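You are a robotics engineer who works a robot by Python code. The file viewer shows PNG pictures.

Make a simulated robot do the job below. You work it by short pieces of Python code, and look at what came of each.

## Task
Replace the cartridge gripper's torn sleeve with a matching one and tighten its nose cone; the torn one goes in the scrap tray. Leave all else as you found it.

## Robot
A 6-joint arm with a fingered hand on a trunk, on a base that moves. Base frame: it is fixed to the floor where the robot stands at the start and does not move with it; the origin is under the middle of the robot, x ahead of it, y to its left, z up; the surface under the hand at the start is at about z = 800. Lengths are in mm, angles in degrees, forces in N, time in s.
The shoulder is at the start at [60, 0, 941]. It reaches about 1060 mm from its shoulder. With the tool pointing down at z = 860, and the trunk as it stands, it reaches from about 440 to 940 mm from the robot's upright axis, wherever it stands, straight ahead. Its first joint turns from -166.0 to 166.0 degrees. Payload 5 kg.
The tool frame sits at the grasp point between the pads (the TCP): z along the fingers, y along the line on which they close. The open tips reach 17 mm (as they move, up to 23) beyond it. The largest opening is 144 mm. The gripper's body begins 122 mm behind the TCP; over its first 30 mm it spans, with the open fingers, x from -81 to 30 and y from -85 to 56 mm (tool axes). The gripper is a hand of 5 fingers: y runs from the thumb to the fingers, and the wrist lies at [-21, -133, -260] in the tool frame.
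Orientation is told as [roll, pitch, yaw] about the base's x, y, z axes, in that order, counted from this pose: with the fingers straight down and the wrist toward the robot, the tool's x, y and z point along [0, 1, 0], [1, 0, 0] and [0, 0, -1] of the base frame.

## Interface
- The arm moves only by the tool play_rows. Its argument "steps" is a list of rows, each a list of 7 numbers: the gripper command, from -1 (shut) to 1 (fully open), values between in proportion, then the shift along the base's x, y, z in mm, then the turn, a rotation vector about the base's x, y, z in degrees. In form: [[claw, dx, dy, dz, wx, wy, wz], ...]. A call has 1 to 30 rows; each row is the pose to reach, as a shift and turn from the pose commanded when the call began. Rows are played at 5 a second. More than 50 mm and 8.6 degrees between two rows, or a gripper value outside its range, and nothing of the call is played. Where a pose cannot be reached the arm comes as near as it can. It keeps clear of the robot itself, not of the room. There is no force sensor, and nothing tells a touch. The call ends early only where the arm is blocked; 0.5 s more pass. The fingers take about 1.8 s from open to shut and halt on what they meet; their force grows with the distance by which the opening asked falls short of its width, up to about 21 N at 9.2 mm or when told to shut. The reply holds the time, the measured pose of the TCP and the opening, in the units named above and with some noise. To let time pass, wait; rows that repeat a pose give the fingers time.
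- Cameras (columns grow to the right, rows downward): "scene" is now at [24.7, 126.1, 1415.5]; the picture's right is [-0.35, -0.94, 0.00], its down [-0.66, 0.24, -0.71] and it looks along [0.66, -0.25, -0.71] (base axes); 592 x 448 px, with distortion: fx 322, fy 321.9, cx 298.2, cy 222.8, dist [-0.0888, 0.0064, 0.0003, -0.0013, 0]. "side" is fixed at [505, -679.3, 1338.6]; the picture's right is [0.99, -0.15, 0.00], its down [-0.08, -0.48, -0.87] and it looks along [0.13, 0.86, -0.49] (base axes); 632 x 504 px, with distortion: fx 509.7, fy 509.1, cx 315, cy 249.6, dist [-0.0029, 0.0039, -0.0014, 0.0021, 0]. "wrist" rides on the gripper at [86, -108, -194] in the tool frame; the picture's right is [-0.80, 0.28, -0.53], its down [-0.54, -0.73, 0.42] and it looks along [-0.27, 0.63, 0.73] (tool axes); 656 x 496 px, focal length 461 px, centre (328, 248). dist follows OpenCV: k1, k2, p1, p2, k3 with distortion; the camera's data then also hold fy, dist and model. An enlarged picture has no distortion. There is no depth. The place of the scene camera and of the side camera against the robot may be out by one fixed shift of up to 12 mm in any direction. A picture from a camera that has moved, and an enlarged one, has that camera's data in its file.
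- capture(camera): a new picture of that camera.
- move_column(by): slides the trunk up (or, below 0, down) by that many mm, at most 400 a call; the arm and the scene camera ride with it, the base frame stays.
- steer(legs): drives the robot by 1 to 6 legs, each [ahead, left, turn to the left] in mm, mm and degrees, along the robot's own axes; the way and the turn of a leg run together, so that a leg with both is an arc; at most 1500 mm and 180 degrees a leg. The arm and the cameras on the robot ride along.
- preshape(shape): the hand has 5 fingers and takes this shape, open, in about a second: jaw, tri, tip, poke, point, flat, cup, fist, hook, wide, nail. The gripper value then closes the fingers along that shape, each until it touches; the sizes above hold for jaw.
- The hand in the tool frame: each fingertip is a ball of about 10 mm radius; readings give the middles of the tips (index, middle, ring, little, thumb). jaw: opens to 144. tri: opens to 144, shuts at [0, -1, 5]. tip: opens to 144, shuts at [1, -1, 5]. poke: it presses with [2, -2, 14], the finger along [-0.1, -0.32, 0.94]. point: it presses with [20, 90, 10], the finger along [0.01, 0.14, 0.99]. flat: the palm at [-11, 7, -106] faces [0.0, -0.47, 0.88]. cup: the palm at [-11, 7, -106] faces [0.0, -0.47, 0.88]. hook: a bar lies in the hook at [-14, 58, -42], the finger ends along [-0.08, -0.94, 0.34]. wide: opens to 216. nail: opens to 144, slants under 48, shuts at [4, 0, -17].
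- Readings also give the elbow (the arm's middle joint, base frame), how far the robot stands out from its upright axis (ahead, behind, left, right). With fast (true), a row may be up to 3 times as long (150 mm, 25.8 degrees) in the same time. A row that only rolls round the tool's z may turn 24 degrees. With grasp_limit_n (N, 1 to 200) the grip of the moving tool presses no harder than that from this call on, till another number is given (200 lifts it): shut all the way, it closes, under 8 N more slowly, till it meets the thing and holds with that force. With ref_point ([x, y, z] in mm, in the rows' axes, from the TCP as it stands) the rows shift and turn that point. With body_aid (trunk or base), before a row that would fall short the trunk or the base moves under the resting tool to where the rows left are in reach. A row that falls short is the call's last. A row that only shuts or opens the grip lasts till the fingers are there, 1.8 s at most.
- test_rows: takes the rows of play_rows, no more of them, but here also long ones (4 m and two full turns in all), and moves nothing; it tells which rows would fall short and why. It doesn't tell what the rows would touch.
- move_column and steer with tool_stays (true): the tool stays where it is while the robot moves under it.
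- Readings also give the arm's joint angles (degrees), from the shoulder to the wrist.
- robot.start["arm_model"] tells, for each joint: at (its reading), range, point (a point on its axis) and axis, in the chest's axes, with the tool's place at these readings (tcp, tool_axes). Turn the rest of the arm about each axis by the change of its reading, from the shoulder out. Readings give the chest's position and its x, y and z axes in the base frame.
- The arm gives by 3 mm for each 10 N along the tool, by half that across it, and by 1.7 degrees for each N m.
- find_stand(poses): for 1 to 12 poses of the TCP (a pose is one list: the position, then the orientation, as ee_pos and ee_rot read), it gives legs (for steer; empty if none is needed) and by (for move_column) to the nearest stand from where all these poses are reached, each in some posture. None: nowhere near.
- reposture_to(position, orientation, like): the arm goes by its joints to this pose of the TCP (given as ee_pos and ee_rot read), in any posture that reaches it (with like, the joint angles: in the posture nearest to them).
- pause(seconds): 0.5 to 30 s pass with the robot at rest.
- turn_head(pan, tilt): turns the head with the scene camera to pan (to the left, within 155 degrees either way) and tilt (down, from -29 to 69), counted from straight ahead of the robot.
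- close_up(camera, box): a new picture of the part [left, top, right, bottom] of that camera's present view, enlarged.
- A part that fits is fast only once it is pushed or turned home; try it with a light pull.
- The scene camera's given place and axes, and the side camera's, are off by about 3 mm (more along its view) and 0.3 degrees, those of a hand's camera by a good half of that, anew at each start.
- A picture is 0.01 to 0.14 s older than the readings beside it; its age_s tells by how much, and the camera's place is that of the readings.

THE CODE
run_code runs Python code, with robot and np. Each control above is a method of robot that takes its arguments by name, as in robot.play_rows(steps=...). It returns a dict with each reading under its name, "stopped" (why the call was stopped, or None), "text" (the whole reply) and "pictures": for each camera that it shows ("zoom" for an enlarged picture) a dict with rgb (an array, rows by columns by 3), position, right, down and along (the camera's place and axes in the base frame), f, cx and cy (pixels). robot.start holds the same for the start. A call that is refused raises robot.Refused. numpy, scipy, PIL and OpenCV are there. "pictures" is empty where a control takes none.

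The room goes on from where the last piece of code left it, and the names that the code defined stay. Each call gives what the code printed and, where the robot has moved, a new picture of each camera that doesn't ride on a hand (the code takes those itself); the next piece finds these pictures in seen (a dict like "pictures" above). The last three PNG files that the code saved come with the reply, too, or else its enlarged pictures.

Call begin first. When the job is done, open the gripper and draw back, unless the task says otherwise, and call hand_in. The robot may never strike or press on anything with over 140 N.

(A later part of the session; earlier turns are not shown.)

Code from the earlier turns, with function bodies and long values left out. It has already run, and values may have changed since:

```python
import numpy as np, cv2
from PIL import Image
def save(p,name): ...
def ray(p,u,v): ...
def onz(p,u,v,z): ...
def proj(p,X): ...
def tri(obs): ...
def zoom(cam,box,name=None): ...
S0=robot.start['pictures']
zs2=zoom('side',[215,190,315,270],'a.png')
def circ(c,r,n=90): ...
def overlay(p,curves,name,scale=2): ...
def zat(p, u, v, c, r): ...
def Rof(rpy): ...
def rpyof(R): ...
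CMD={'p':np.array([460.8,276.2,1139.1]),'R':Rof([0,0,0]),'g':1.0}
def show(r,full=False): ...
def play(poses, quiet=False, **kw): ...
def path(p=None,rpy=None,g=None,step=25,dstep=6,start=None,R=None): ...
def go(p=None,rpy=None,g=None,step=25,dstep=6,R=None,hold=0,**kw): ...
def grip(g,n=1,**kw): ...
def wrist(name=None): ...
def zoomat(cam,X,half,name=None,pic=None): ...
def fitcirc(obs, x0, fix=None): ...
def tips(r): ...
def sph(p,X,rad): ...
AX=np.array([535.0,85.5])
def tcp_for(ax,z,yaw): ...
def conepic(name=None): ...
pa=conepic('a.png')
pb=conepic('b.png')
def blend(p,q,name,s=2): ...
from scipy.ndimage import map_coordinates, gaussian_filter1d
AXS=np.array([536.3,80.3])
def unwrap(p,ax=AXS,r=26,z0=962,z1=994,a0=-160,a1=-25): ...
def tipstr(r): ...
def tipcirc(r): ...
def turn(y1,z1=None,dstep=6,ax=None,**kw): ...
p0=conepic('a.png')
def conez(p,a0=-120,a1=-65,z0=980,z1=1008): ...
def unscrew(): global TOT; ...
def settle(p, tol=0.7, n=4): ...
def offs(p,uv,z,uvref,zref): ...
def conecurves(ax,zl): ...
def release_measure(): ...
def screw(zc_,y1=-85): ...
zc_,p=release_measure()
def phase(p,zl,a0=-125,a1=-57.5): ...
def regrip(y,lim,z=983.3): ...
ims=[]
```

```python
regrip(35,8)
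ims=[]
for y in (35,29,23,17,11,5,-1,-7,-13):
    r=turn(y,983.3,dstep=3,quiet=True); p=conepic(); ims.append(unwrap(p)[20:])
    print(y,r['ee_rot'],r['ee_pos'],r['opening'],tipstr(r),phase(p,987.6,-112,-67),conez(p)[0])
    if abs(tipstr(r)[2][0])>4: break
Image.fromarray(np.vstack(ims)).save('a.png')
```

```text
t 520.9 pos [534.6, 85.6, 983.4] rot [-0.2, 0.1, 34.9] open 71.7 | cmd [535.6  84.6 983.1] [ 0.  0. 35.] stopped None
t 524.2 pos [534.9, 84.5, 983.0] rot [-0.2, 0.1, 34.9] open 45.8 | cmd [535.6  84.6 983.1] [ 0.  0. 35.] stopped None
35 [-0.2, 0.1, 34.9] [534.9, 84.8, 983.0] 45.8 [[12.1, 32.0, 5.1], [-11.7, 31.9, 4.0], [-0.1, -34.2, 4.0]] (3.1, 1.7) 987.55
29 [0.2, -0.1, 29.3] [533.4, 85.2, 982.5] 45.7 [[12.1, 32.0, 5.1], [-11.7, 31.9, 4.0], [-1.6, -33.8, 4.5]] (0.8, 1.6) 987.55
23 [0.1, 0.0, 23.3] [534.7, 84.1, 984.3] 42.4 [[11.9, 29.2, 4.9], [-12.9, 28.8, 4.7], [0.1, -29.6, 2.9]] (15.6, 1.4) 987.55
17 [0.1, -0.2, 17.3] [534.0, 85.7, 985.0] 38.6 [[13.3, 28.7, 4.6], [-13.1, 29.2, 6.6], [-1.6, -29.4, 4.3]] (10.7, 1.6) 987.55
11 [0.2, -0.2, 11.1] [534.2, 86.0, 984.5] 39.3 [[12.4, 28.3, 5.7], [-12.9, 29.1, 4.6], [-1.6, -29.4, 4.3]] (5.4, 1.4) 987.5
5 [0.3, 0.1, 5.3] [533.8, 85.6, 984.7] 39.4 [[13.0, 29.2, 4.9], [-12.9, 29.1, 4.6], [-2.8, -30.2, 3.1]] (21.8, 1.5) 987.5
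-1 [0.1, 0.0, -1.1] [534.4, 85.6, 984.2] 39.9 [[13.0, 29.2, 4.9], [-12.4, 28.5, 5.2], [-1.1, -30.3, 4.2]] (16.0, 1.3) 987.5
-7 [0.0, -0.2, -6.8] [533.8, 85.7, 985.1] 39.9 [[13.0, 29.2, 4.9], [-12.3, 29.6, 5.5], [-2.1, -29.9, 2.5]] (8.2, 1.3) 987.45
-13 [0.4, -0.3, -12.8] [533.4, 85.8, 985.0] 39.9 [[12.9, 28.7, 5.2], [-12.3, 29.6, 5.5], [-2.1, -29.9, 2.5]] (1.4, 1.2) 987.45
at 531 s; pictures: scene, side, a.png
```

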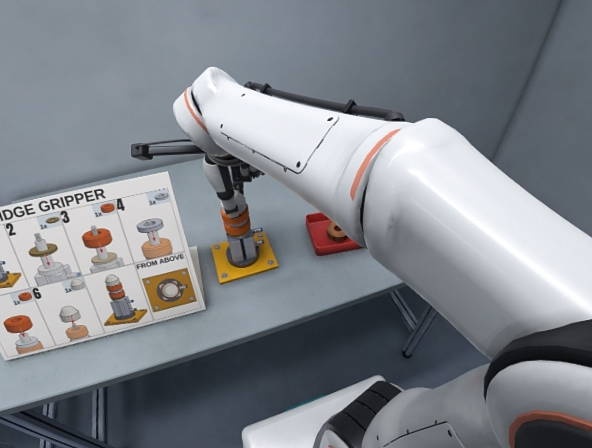

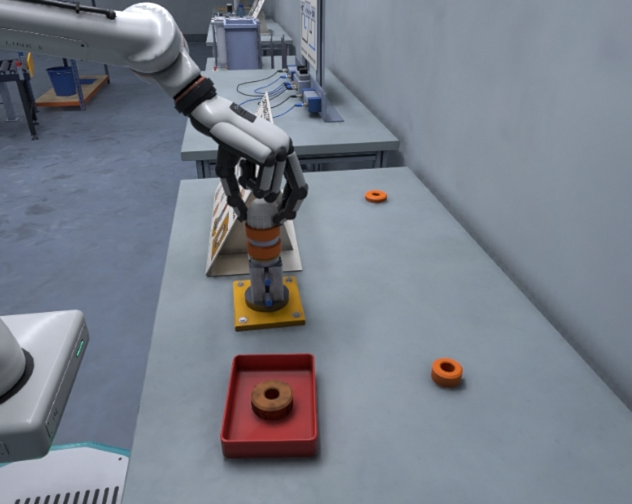

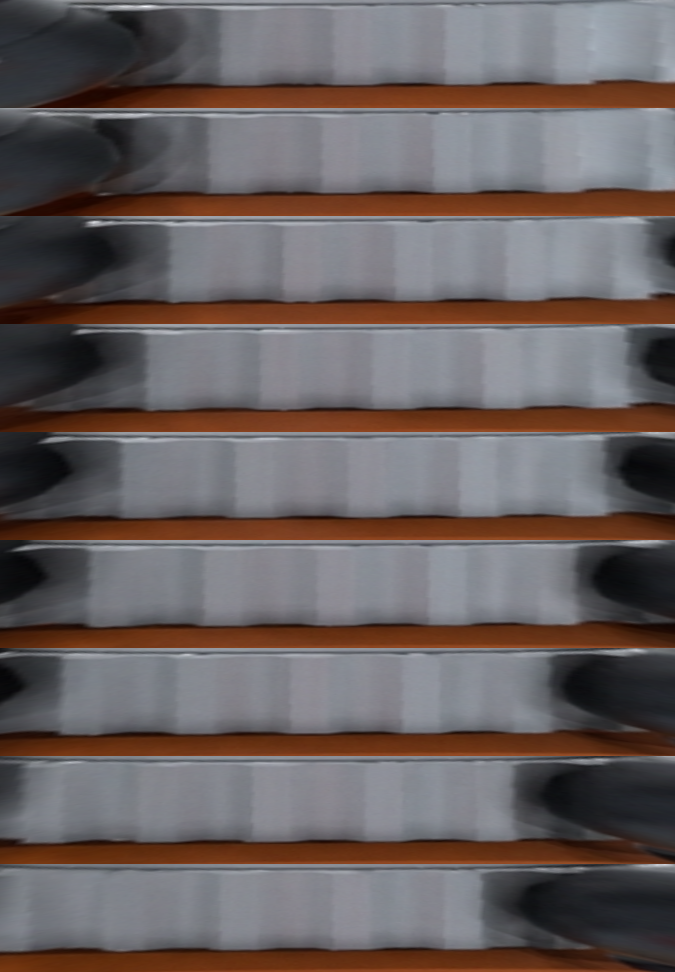

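```python
zc_,p=release_measure(); print('cone z',zc_,phase(p,987.6,-112,-67)); save(p,'b.png')
regrip(35,8)
ims=[]
for y in (35,31,27,23,19,15,9,3,-3,-9):
    r=turn(y,983.3,dstep=2,quiet=True); p=conepic(); ims.append(unwrap(p)[20:])
    print(y,r['ee_rot'],r['ee_pos'],r['opening'],tipstr(r),phase(p,987.6,-112,-67),conez(p)[0])
    if abs(tipstr(r)[2][0])>5: break
Image.fromarray(np.vstack(ims)).save('a.png')
```

```text
cone z 987.45 (0.7, 1.4)
t 538.0 pos [534.6, 86.4, 984.9] rot [0.0, 0.0, 35.1] open 70.1 | cmd [536.   85.8 985.5] [ 0.  0. 35.] stopped None
t 540.8 pos [534.5, 86.6, 984.7] rot [0.0, 0.1, 35.1] open 43.2 | cmd [536.   85.8 985.5] [ 0.  0. 35.] stopped None
35 [-0.1, -0.1, 35.0] [534.2, 86.6, 984.4] 43.6 [[12.1, 29.9, 5.8], [-12.0, 31.4, 5.3], [-0.1, -34.6, 4.9]] (1.3, 1.6) 987.45
31 [0.2, -0.1, 31.2] [533.2, 86.0, 984.1] 43.4 [[12.1, 29.9, 5.8], [-11.5, 31.6, 4.8], [-2.6, -33.3, 4.0]] (1.0, 1.6) 987.45
27 [0.3, -0.2, 27.7] [533.4, 85.6, 983.5] 42.3 [[12.1, 29.9, 5.8], [-12.3, 33.8, 5.6], [-0.8, -34.0, 3.7]] (0.5, 1.4) 987.4
23 [0.3, 0.0, 23.5] [533.5, 86.1, 983.3] 42.2 [[12.5, 28.7, 6.5], [-12.3, 33.8, 5.6], [-0.8, -34.0, 3.7]] (0.6, 1.2) 987.4
19 [0.1, -0.2, 19.6] [532.9, 86.0, 983.0] 43.6 [[12.6, 29.4, 6.0], [-13.3, 33.0, 5.5], [0.3, -32.8, 3.7]] (0.2, 1.4) 987.4
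15 [0.0, -0.1, 15.5] [533.7, 87.0, 983.6] 44.1 [[12.6, 29.4, 6.0], [-13.3, 33.0, 5.5], [0.3, -32.8, 3.7]] (0.2, 1.4) 987.4
9 [0.4, -0.3, 9.6] [532.8, 88.7, 983.5] 44.2 [[12.6, 29.4, 6.0], [-13.3, 33.0, 5.5], [1.6, -33.0, 4.4]] (0.4, 1.3) 987.4
3 [0.0, 0.0, 3.2] [533.6, 87.9, 982.3] 43.8 [[12.6, 29.4, 6.0], [-12.4, 31.1, 6.2], [2.0, -32.8, 3.9]] (0.5, 1.3) 987.4
-3 [0.2, -0.2, -2.5] [533.7, 87.2, 982.8] 43.4 [[12.6, 29.4, 6.0], [-13.4, 33.7, 6.4], [0.4, -33.9, 4.8]] (0.6, 1.3) 987.4
-9 [0.1, -0.2, -8.6] [533.9, 86.0, 982.3] 43.4 [[12.6, 29.4, 6.0], [-13.4, 33.7, 6.4], [0.4, -33.9, 4.8]] (22.2, 1.2) 987.4
at 549 s; pictures: scene, side, b.png, a.png
```

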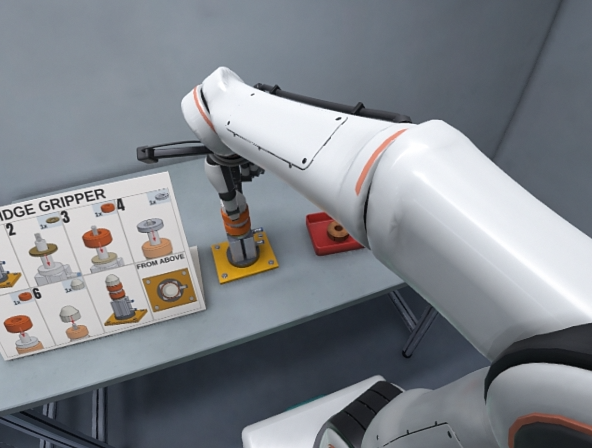

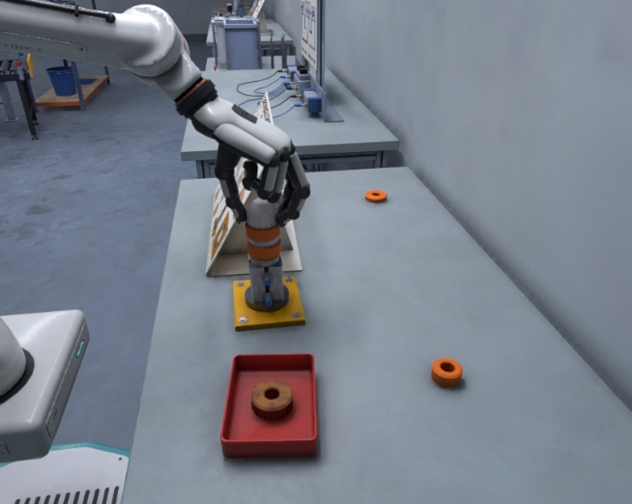

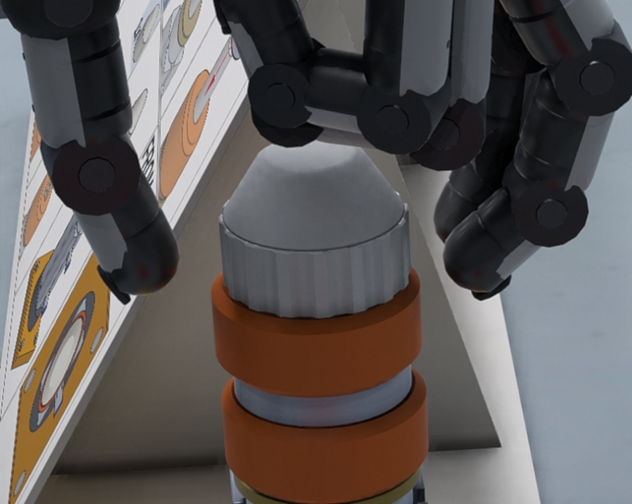

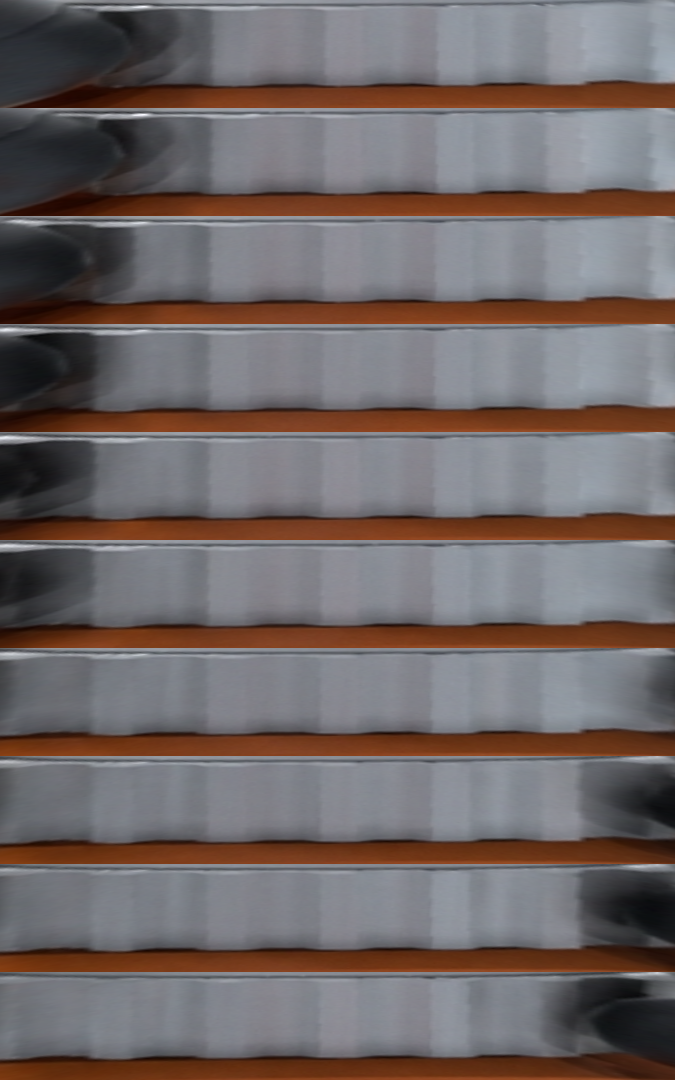

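```python
regrip(30,200)
ims=[]
for y in (30,26,22,18,14,10,5,0,-5):
    r=turn(y,983.3,dstep=2,quiet=True); p=conepic(); ims.append(unwrap(p)[20:])
    print(y,r['ee_rot'],r['ee_pos'],r['opening'],tipstr(r),phase(p,987.4,-112,-67),conez(p)[0])
    if abs(tipstr(r)[2][0])>9 or r['opening']<33: break
Image.fromarray(np.vstack(ims)).save('a.png'); save(p,'b.png')
```

```text
t 552.3 pos [534.3, 86.0, 983.7] rot [-0.5, 0.2, 30.1] open 71.0 | cmd [534.4  85.4 983.3] [ 0.  0. 30.] stopped None
t 555.3 pos [532.2, 86.3, 982.5] rot [-0.2, 0.2, 29.9] open 43.6 | cmd [534.4  85.4 983.3] [ 0.  0. 30.] stopped None
30 [-0.2, 0.2, 29.9] [532.2, 86.3, 982.5] 43.6 [[12.3, 29.7, 5.3], [-11.8, 33.7, 5.4], [0.5, -31.8, 4.1]] (0.3, 1.5) 987.4
26 [0.1, 0.2, 26.4] [532.7, 86.6, 981.8] 42.7 [[12.3, 29.7, 5.3], [-11.8, 33.7, 5.4], [-1.0, -31.3, 3.8]] (22.3, 1.2) 987.4
22 [0.0, 0.1, 22.5] [533.0, 88.3, 981.8] 42.3 [[13.2, 28.9, 4.9], [-11.8, 33.7, 5.4], [-3.1, -31.7, 4.0]] (21.2, 1.2) 987.4
18 [0.1, 0.2, 18.9] [533.3, 88.0, 981.9] 42.3 [[13.2, 28.9, 4.9], [-13.1, 33.1, 5.1], [-1.7, -32.0, 3.9]] (17.1, 1.4) 987.4
14 [0.2, 0.1, 15.0] [531.4, 87.8, 982.2] 42.6 [[12.8, 29.9, 5.1], [-13.1, 33.1, 5.1], [-1.9, -32.2, 3.6]] (13.6, 1.4) 987.4
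10 [0.2, 0.0, 10.8] [531.2, 87.7, 982.2] 43.0 [[12.8, 29.9, 5.1], [-13.6, 33.0, 4.8], [-1.9, -32.2, 3.6]] (11.3, 1.5) 987.4
5 [0.3, -0.1, 6.0] [531.4, 88.3, 982.2] 42.1 [[12.8, 29.9, 5.1], [-13.6, 33.0, 4.8], [0.1, -31.5, 3.3]] (8.4, 1.4) 987.4
0 [0.1, 0.1, 1.1] [533.6, 87.4, 982.4] 41.4 [[12.8, 29.9, 5.1], [-14.1, 33.9, 5.3], [0.1, -31.5, 3.3]] (3.9, 1.3) 987.4
-5 [0.0, -0.1, -4.0] [533.6, 87.5, 982.4] 41.8 [[12.8, 29.9, 5.1], [-14.1, 33.9, 5.3], [0.1, -31.5, 3.3]] (22.2, 1.3) 987.35
at 562 s; pictures: scene, side, a.png, b.png
```

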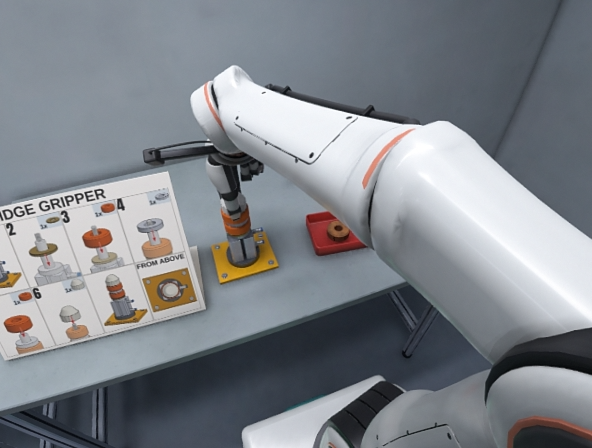

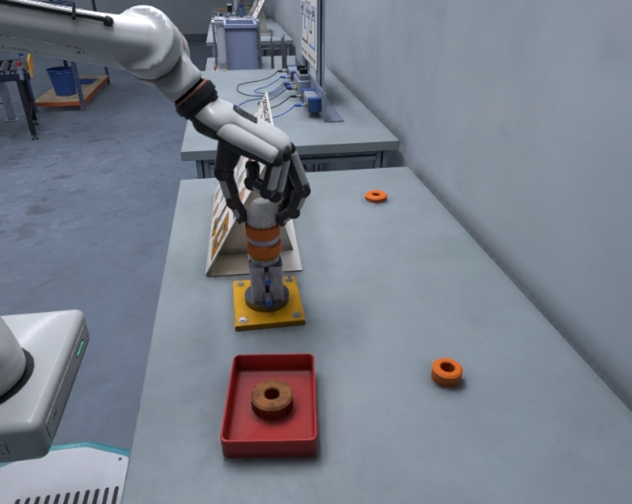

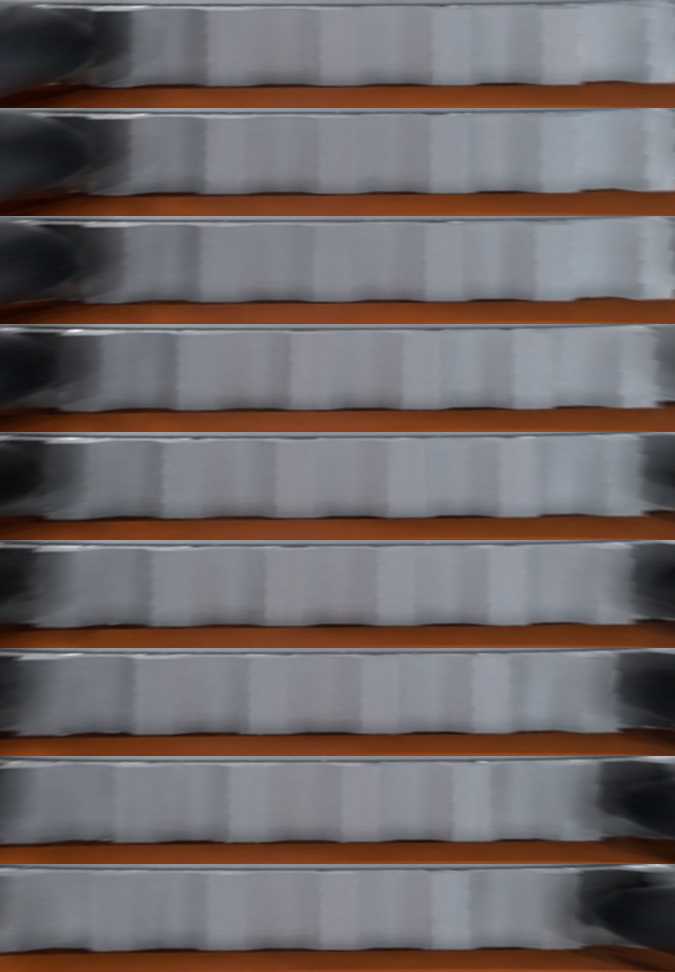

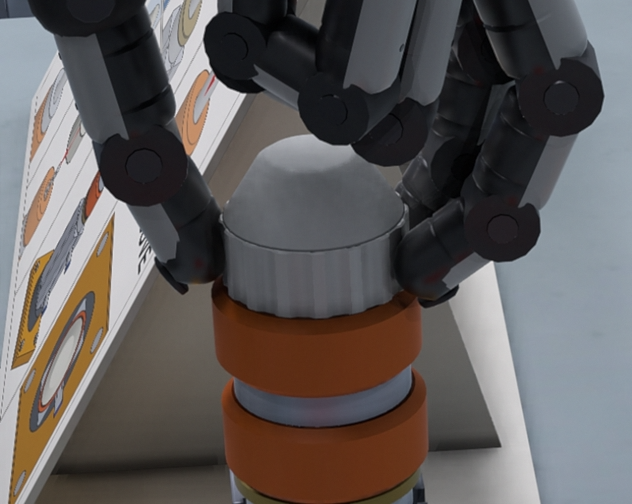

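```python
regrip(30,200)
ims=[]
for y in (30,25,20,15,10,5,0,-5):
    r=turn(y,983.3,dstep=2,quiet=True); p=conepic(); ims.append(unwrap(p)[20:])
    print(y,r['ee_rot'],r['ee_pos'],r['opening'],tipstr(r),phase(p,987.4,-112,-67),conez(p)[0])
    if abs(tipstr(r)[2][0])>9 or r['opening']<33: break
Image.fromarray(np.vstack(ims)).save('a.png'); save(p,'b.png')
```

```text
t 565.4 pos [533.6, 85.9, 983.5] rot [-0.1, 0.1, 30.2] open 71.1 | cmd [534.4  85.4 983.3] [ 0.  0. 30.] stopped None
t 568.3 pos [533.6, 86.0, 983.1] rot [0.0, 0.1, 30.0] open 42.0 | cmd [534.4  85.4 983.3] [ 0.  0. 30.] stopped None
30 [0.0, 0.1, 30.0] [533.6, 86.0, 983.1] 42.0 [[12.2, 29.9, 6.8], [-12.8, 32.1, 5.8], [-0.6, -31.8, 4.0]] (0.6, 1.6) 987.35
25 [0.1, 0.0, 25.4] [532.4, 86.9, 982.7] 41.4 [[13.1, 29.6, 6.0], [-12.0, 32.8, 6.3], [-1.9, -31.6, 4.2]] (0.3, 1.5) 987.35
20 [0.4, 0.1, 21.1] [532.4, 87.1, 982.5] 40.8 [[13.8, 29.5, 5.7], [-12.0, 32.8, 6.3], [-3.2, -31.0, 4.6]] (22.3, 1.5) 987.35
15 [0.3, 0.1, 15.3] [533.5, 85.1, 986.4] 40.6 [[13.1, 27.5, 5.3], [-14.0, 27.6, 4.6], [0.3, -29.0, 3.0]] (11.1, 1.4) 987.35
10 [0.7, 0.0, 10.4] [534.2, 85.3, 985.5] 33.8 [[15.1, 25.9, 6.7], [-13.8, 27.6, 6.0], [-3.2, -28.9, 4.2]] (9.9, 1.6) 987.35
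5 [0.8, -0.1, 5.4] [534.6, 85.8, 985.8] 32.3 [[15.2, 24.8, 5.0], [-12.9, 28.8, 5.9], [-5.6, -29.1, 3.8]] (7.7, 1.3) 987.4
at 574 s; pictures: scene, side, a.png, b.png
```

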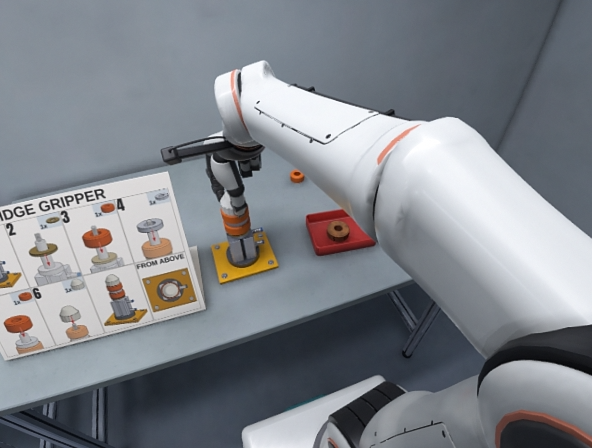

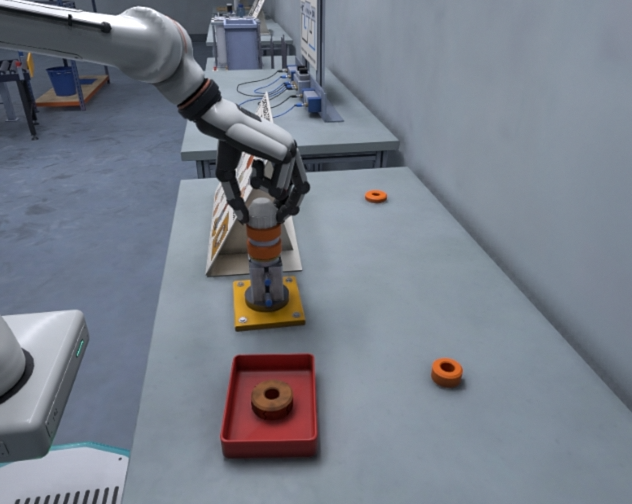

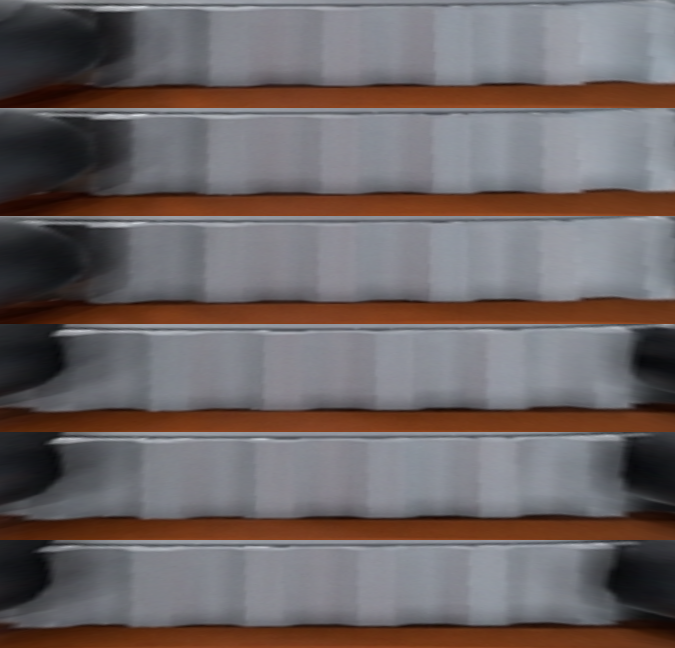

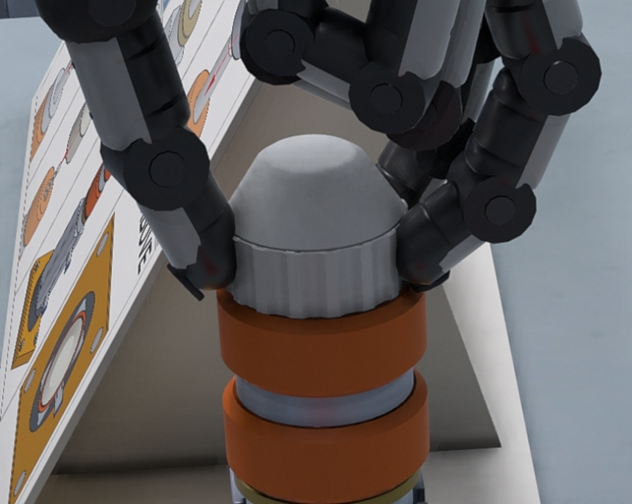

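```python
play([(g,CMD['p'],CMD['R']) for g in (-0.45,-0.35,-0.2,0.0)])
p=conepic(); print('released',phase(p,987.4,-112,-67),conez(p)[0])
r=regrip(20,6); z0=r['ee_pos'][2]
r=turn(20,986.3); p=conepic(); print('pull',round(r['ee_pos'][2]-z0,1),phase(p,987.4,-112,-67),conez(p)[0])
turn(20,983.3,quiet=True)
r=turn(10,983.3,dstep=2); p=conepic(); print('turn',phase(p,987.4,-112,-67),conez(p)[0])
play([(g,CMD['p'],CMD['R']) for g in (-0.35,-0.2,0.1)])
go(CMD['p']+[0,0,90],step=10)
p=conepic('a.png'); print('final',phase(p,987.4,-112,-67),conez(p)[0], 'start',conez(zs2)[0])
zoomat('wrist',[*AX,960],110,'b.png');
```

```text
t 575.8 pos [533.0, 84.7, 981.7] rot [0.1, -0.1, 5.2] open 68.8 | cmd [534.4  85.6 983.3] [0. 0. 5.] stopped None
released (6.5, 1.4) 987.35
t 579.6 pos [535.4, 84.9, 983.6] rot [0.1, 0.2, 20.0] open 70.6 | cmd [536.6  85.3 983.8] [ 0.  0. 20.] stopped None
t 582.6 pos [535.3, 85.0, 983.8] rot [0.1, 0.2, 20.0] open 45.2 | cmd [536.6  85.3 983.8] [ 0.  0. 20.] stopped None
t 583.3 pos [534.5, 84.6, 983.3] rot [0.1, 0.2, 20.0] open 45.0 | cmd [534.4  85.5 986.3] [ 0.  0. 20.] stopped None
pull -0.5 (6.4, 1.4) 987.35
t 585.1 pos [534.5, 87.5, 983.9] rot [0.1, -0.1, 10.2] open 45.5 | cmd [534.4  85.6 983.3] [ 0.  0. 10.] stopped None
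turn (6.5, 1.4) 987.3
t 586.9 pos [532.4, 86.4, 982.5] rot [0.1, 0.0, 10.0] open 77.3 | cmd [534.4  85.6 983.3] [ 0.  0. 10.] stopped None
t 589.0 pos [531.8, 84.2, 1074.2] rot [0.0, 0.0, 10.0] open 77.5 | cmd [ 534.4   85.6 1073.3] [ 0.  0. 10.] stopped None
final (6.0, 1.3) 987.45 start 987.7
at 589 s; pictures: scene, side, a.png, b.png
```

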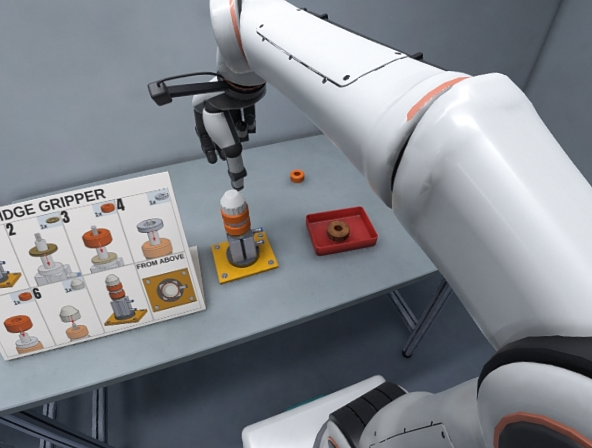

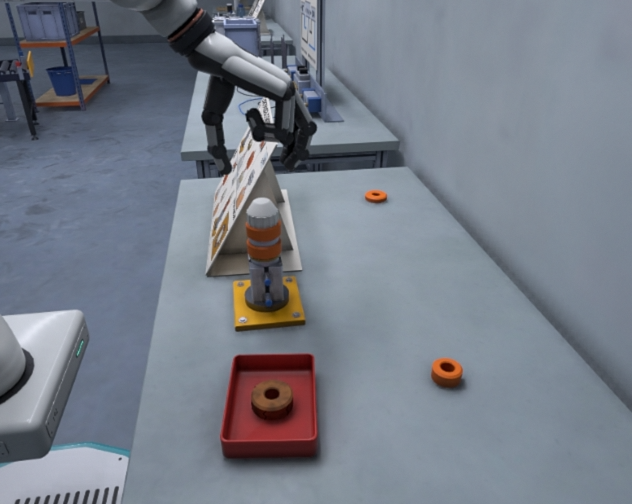

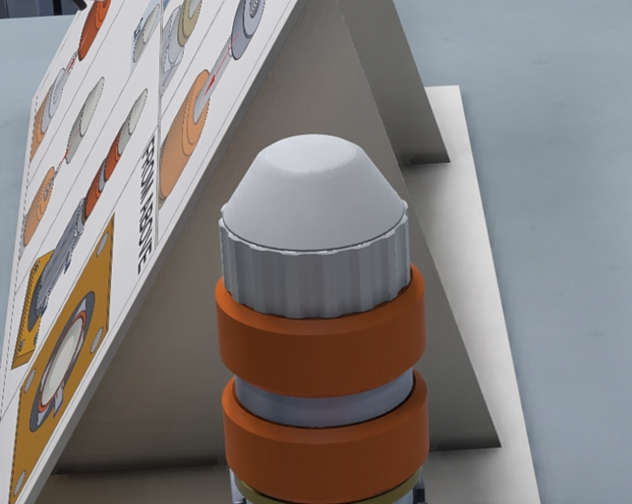

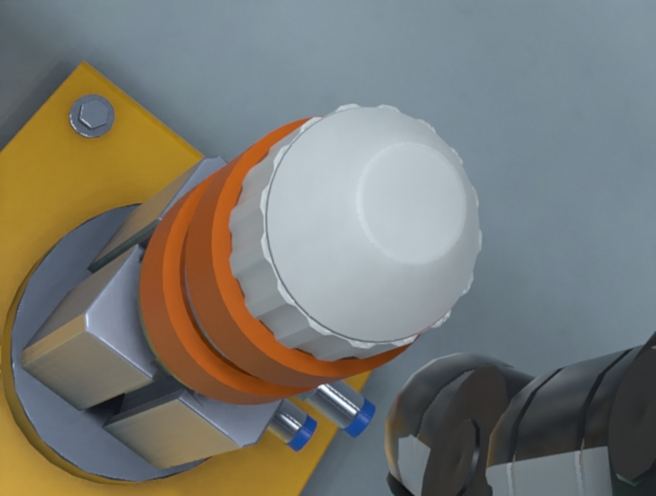

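```python
go([520,60,1160],[0,0,0],step=20)
go([470,0,1200],g=1.0,step=20,hold=3)
robot.pause(seconds=2)
pf=robot.capture(camera='side')['pictures']['side']; blend(S0['side'],pf,'a.png')
zoom('side',[200,185,340,335],'b.png');
```

```text
t 590.7 pos [515.4, 58.3, 1159.7] rot [0.2, 0.0, 0.0] open 77.5 | cmd [ 520.   60. 1160.] [0. 0. 0.] stopped None
t 592.3 pos [466.9, 0.3, 1199.7] rot [0.2, -0.1, 0.0] open 143.0 | cmd [ 470.    0. 1200.] [0. 0. 0.] stopped None
at 594 s; pictures: scene, side, a.png, b.png
```

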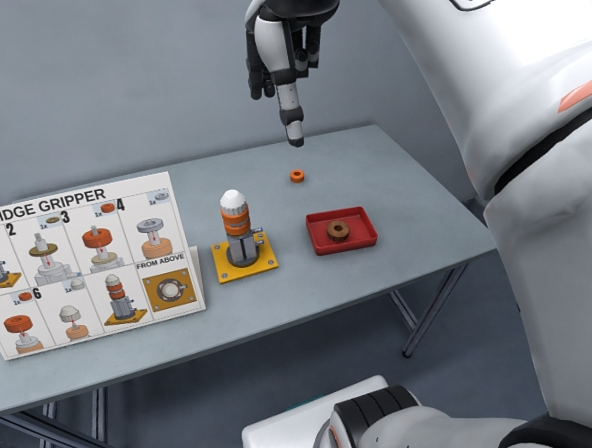

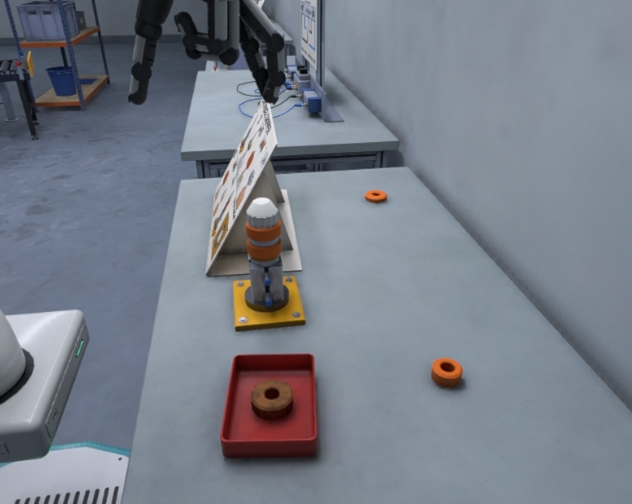

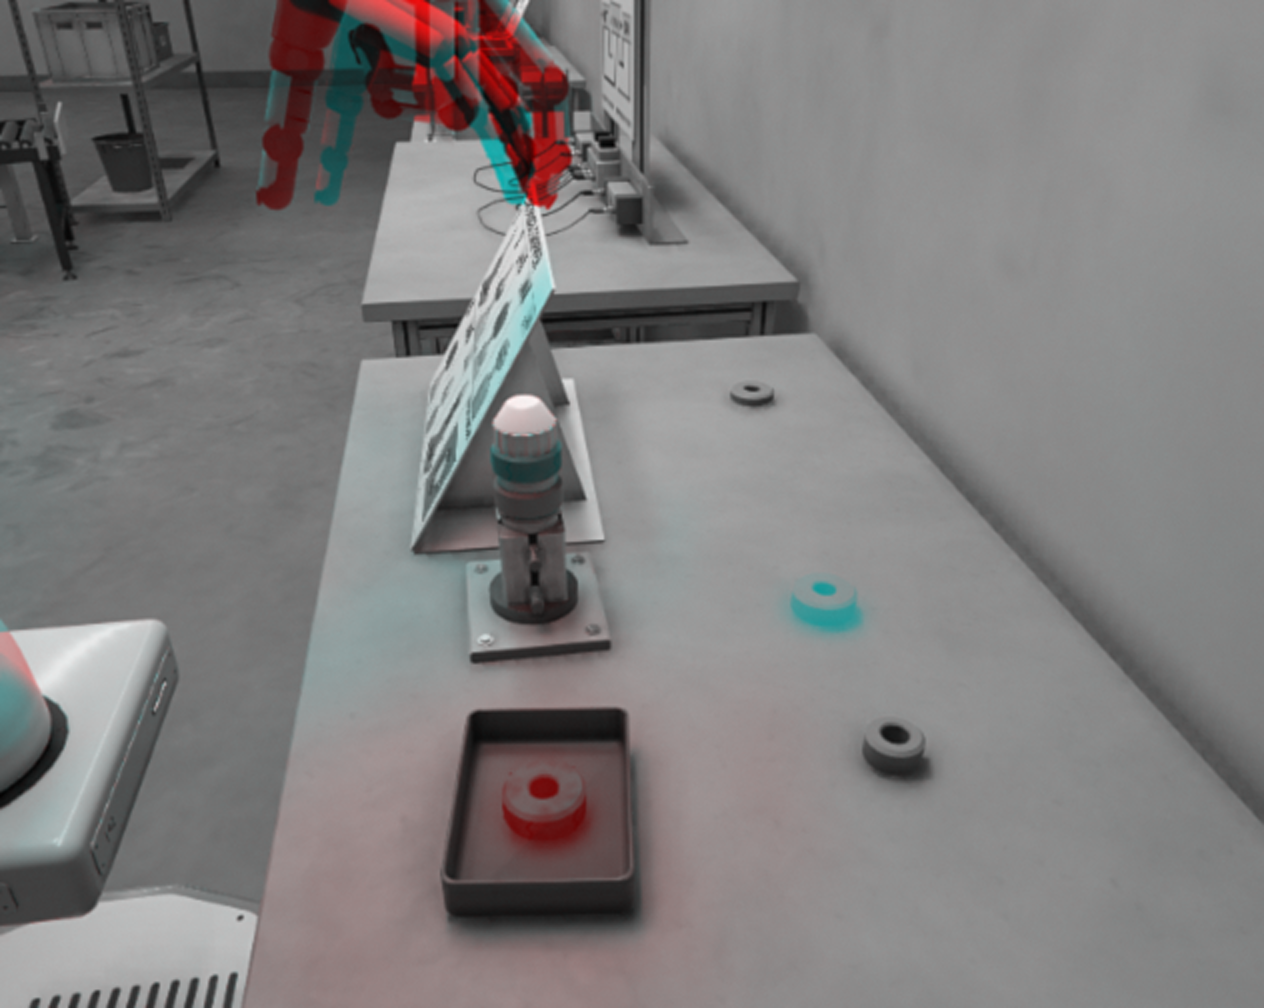

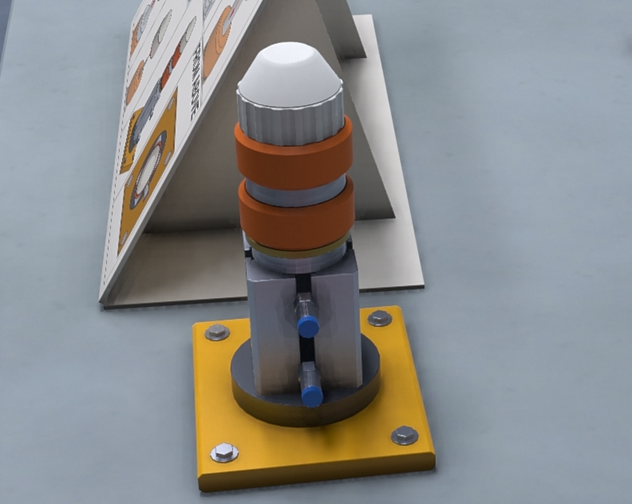

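Request:
hand_in()

```text
Handed in.
```

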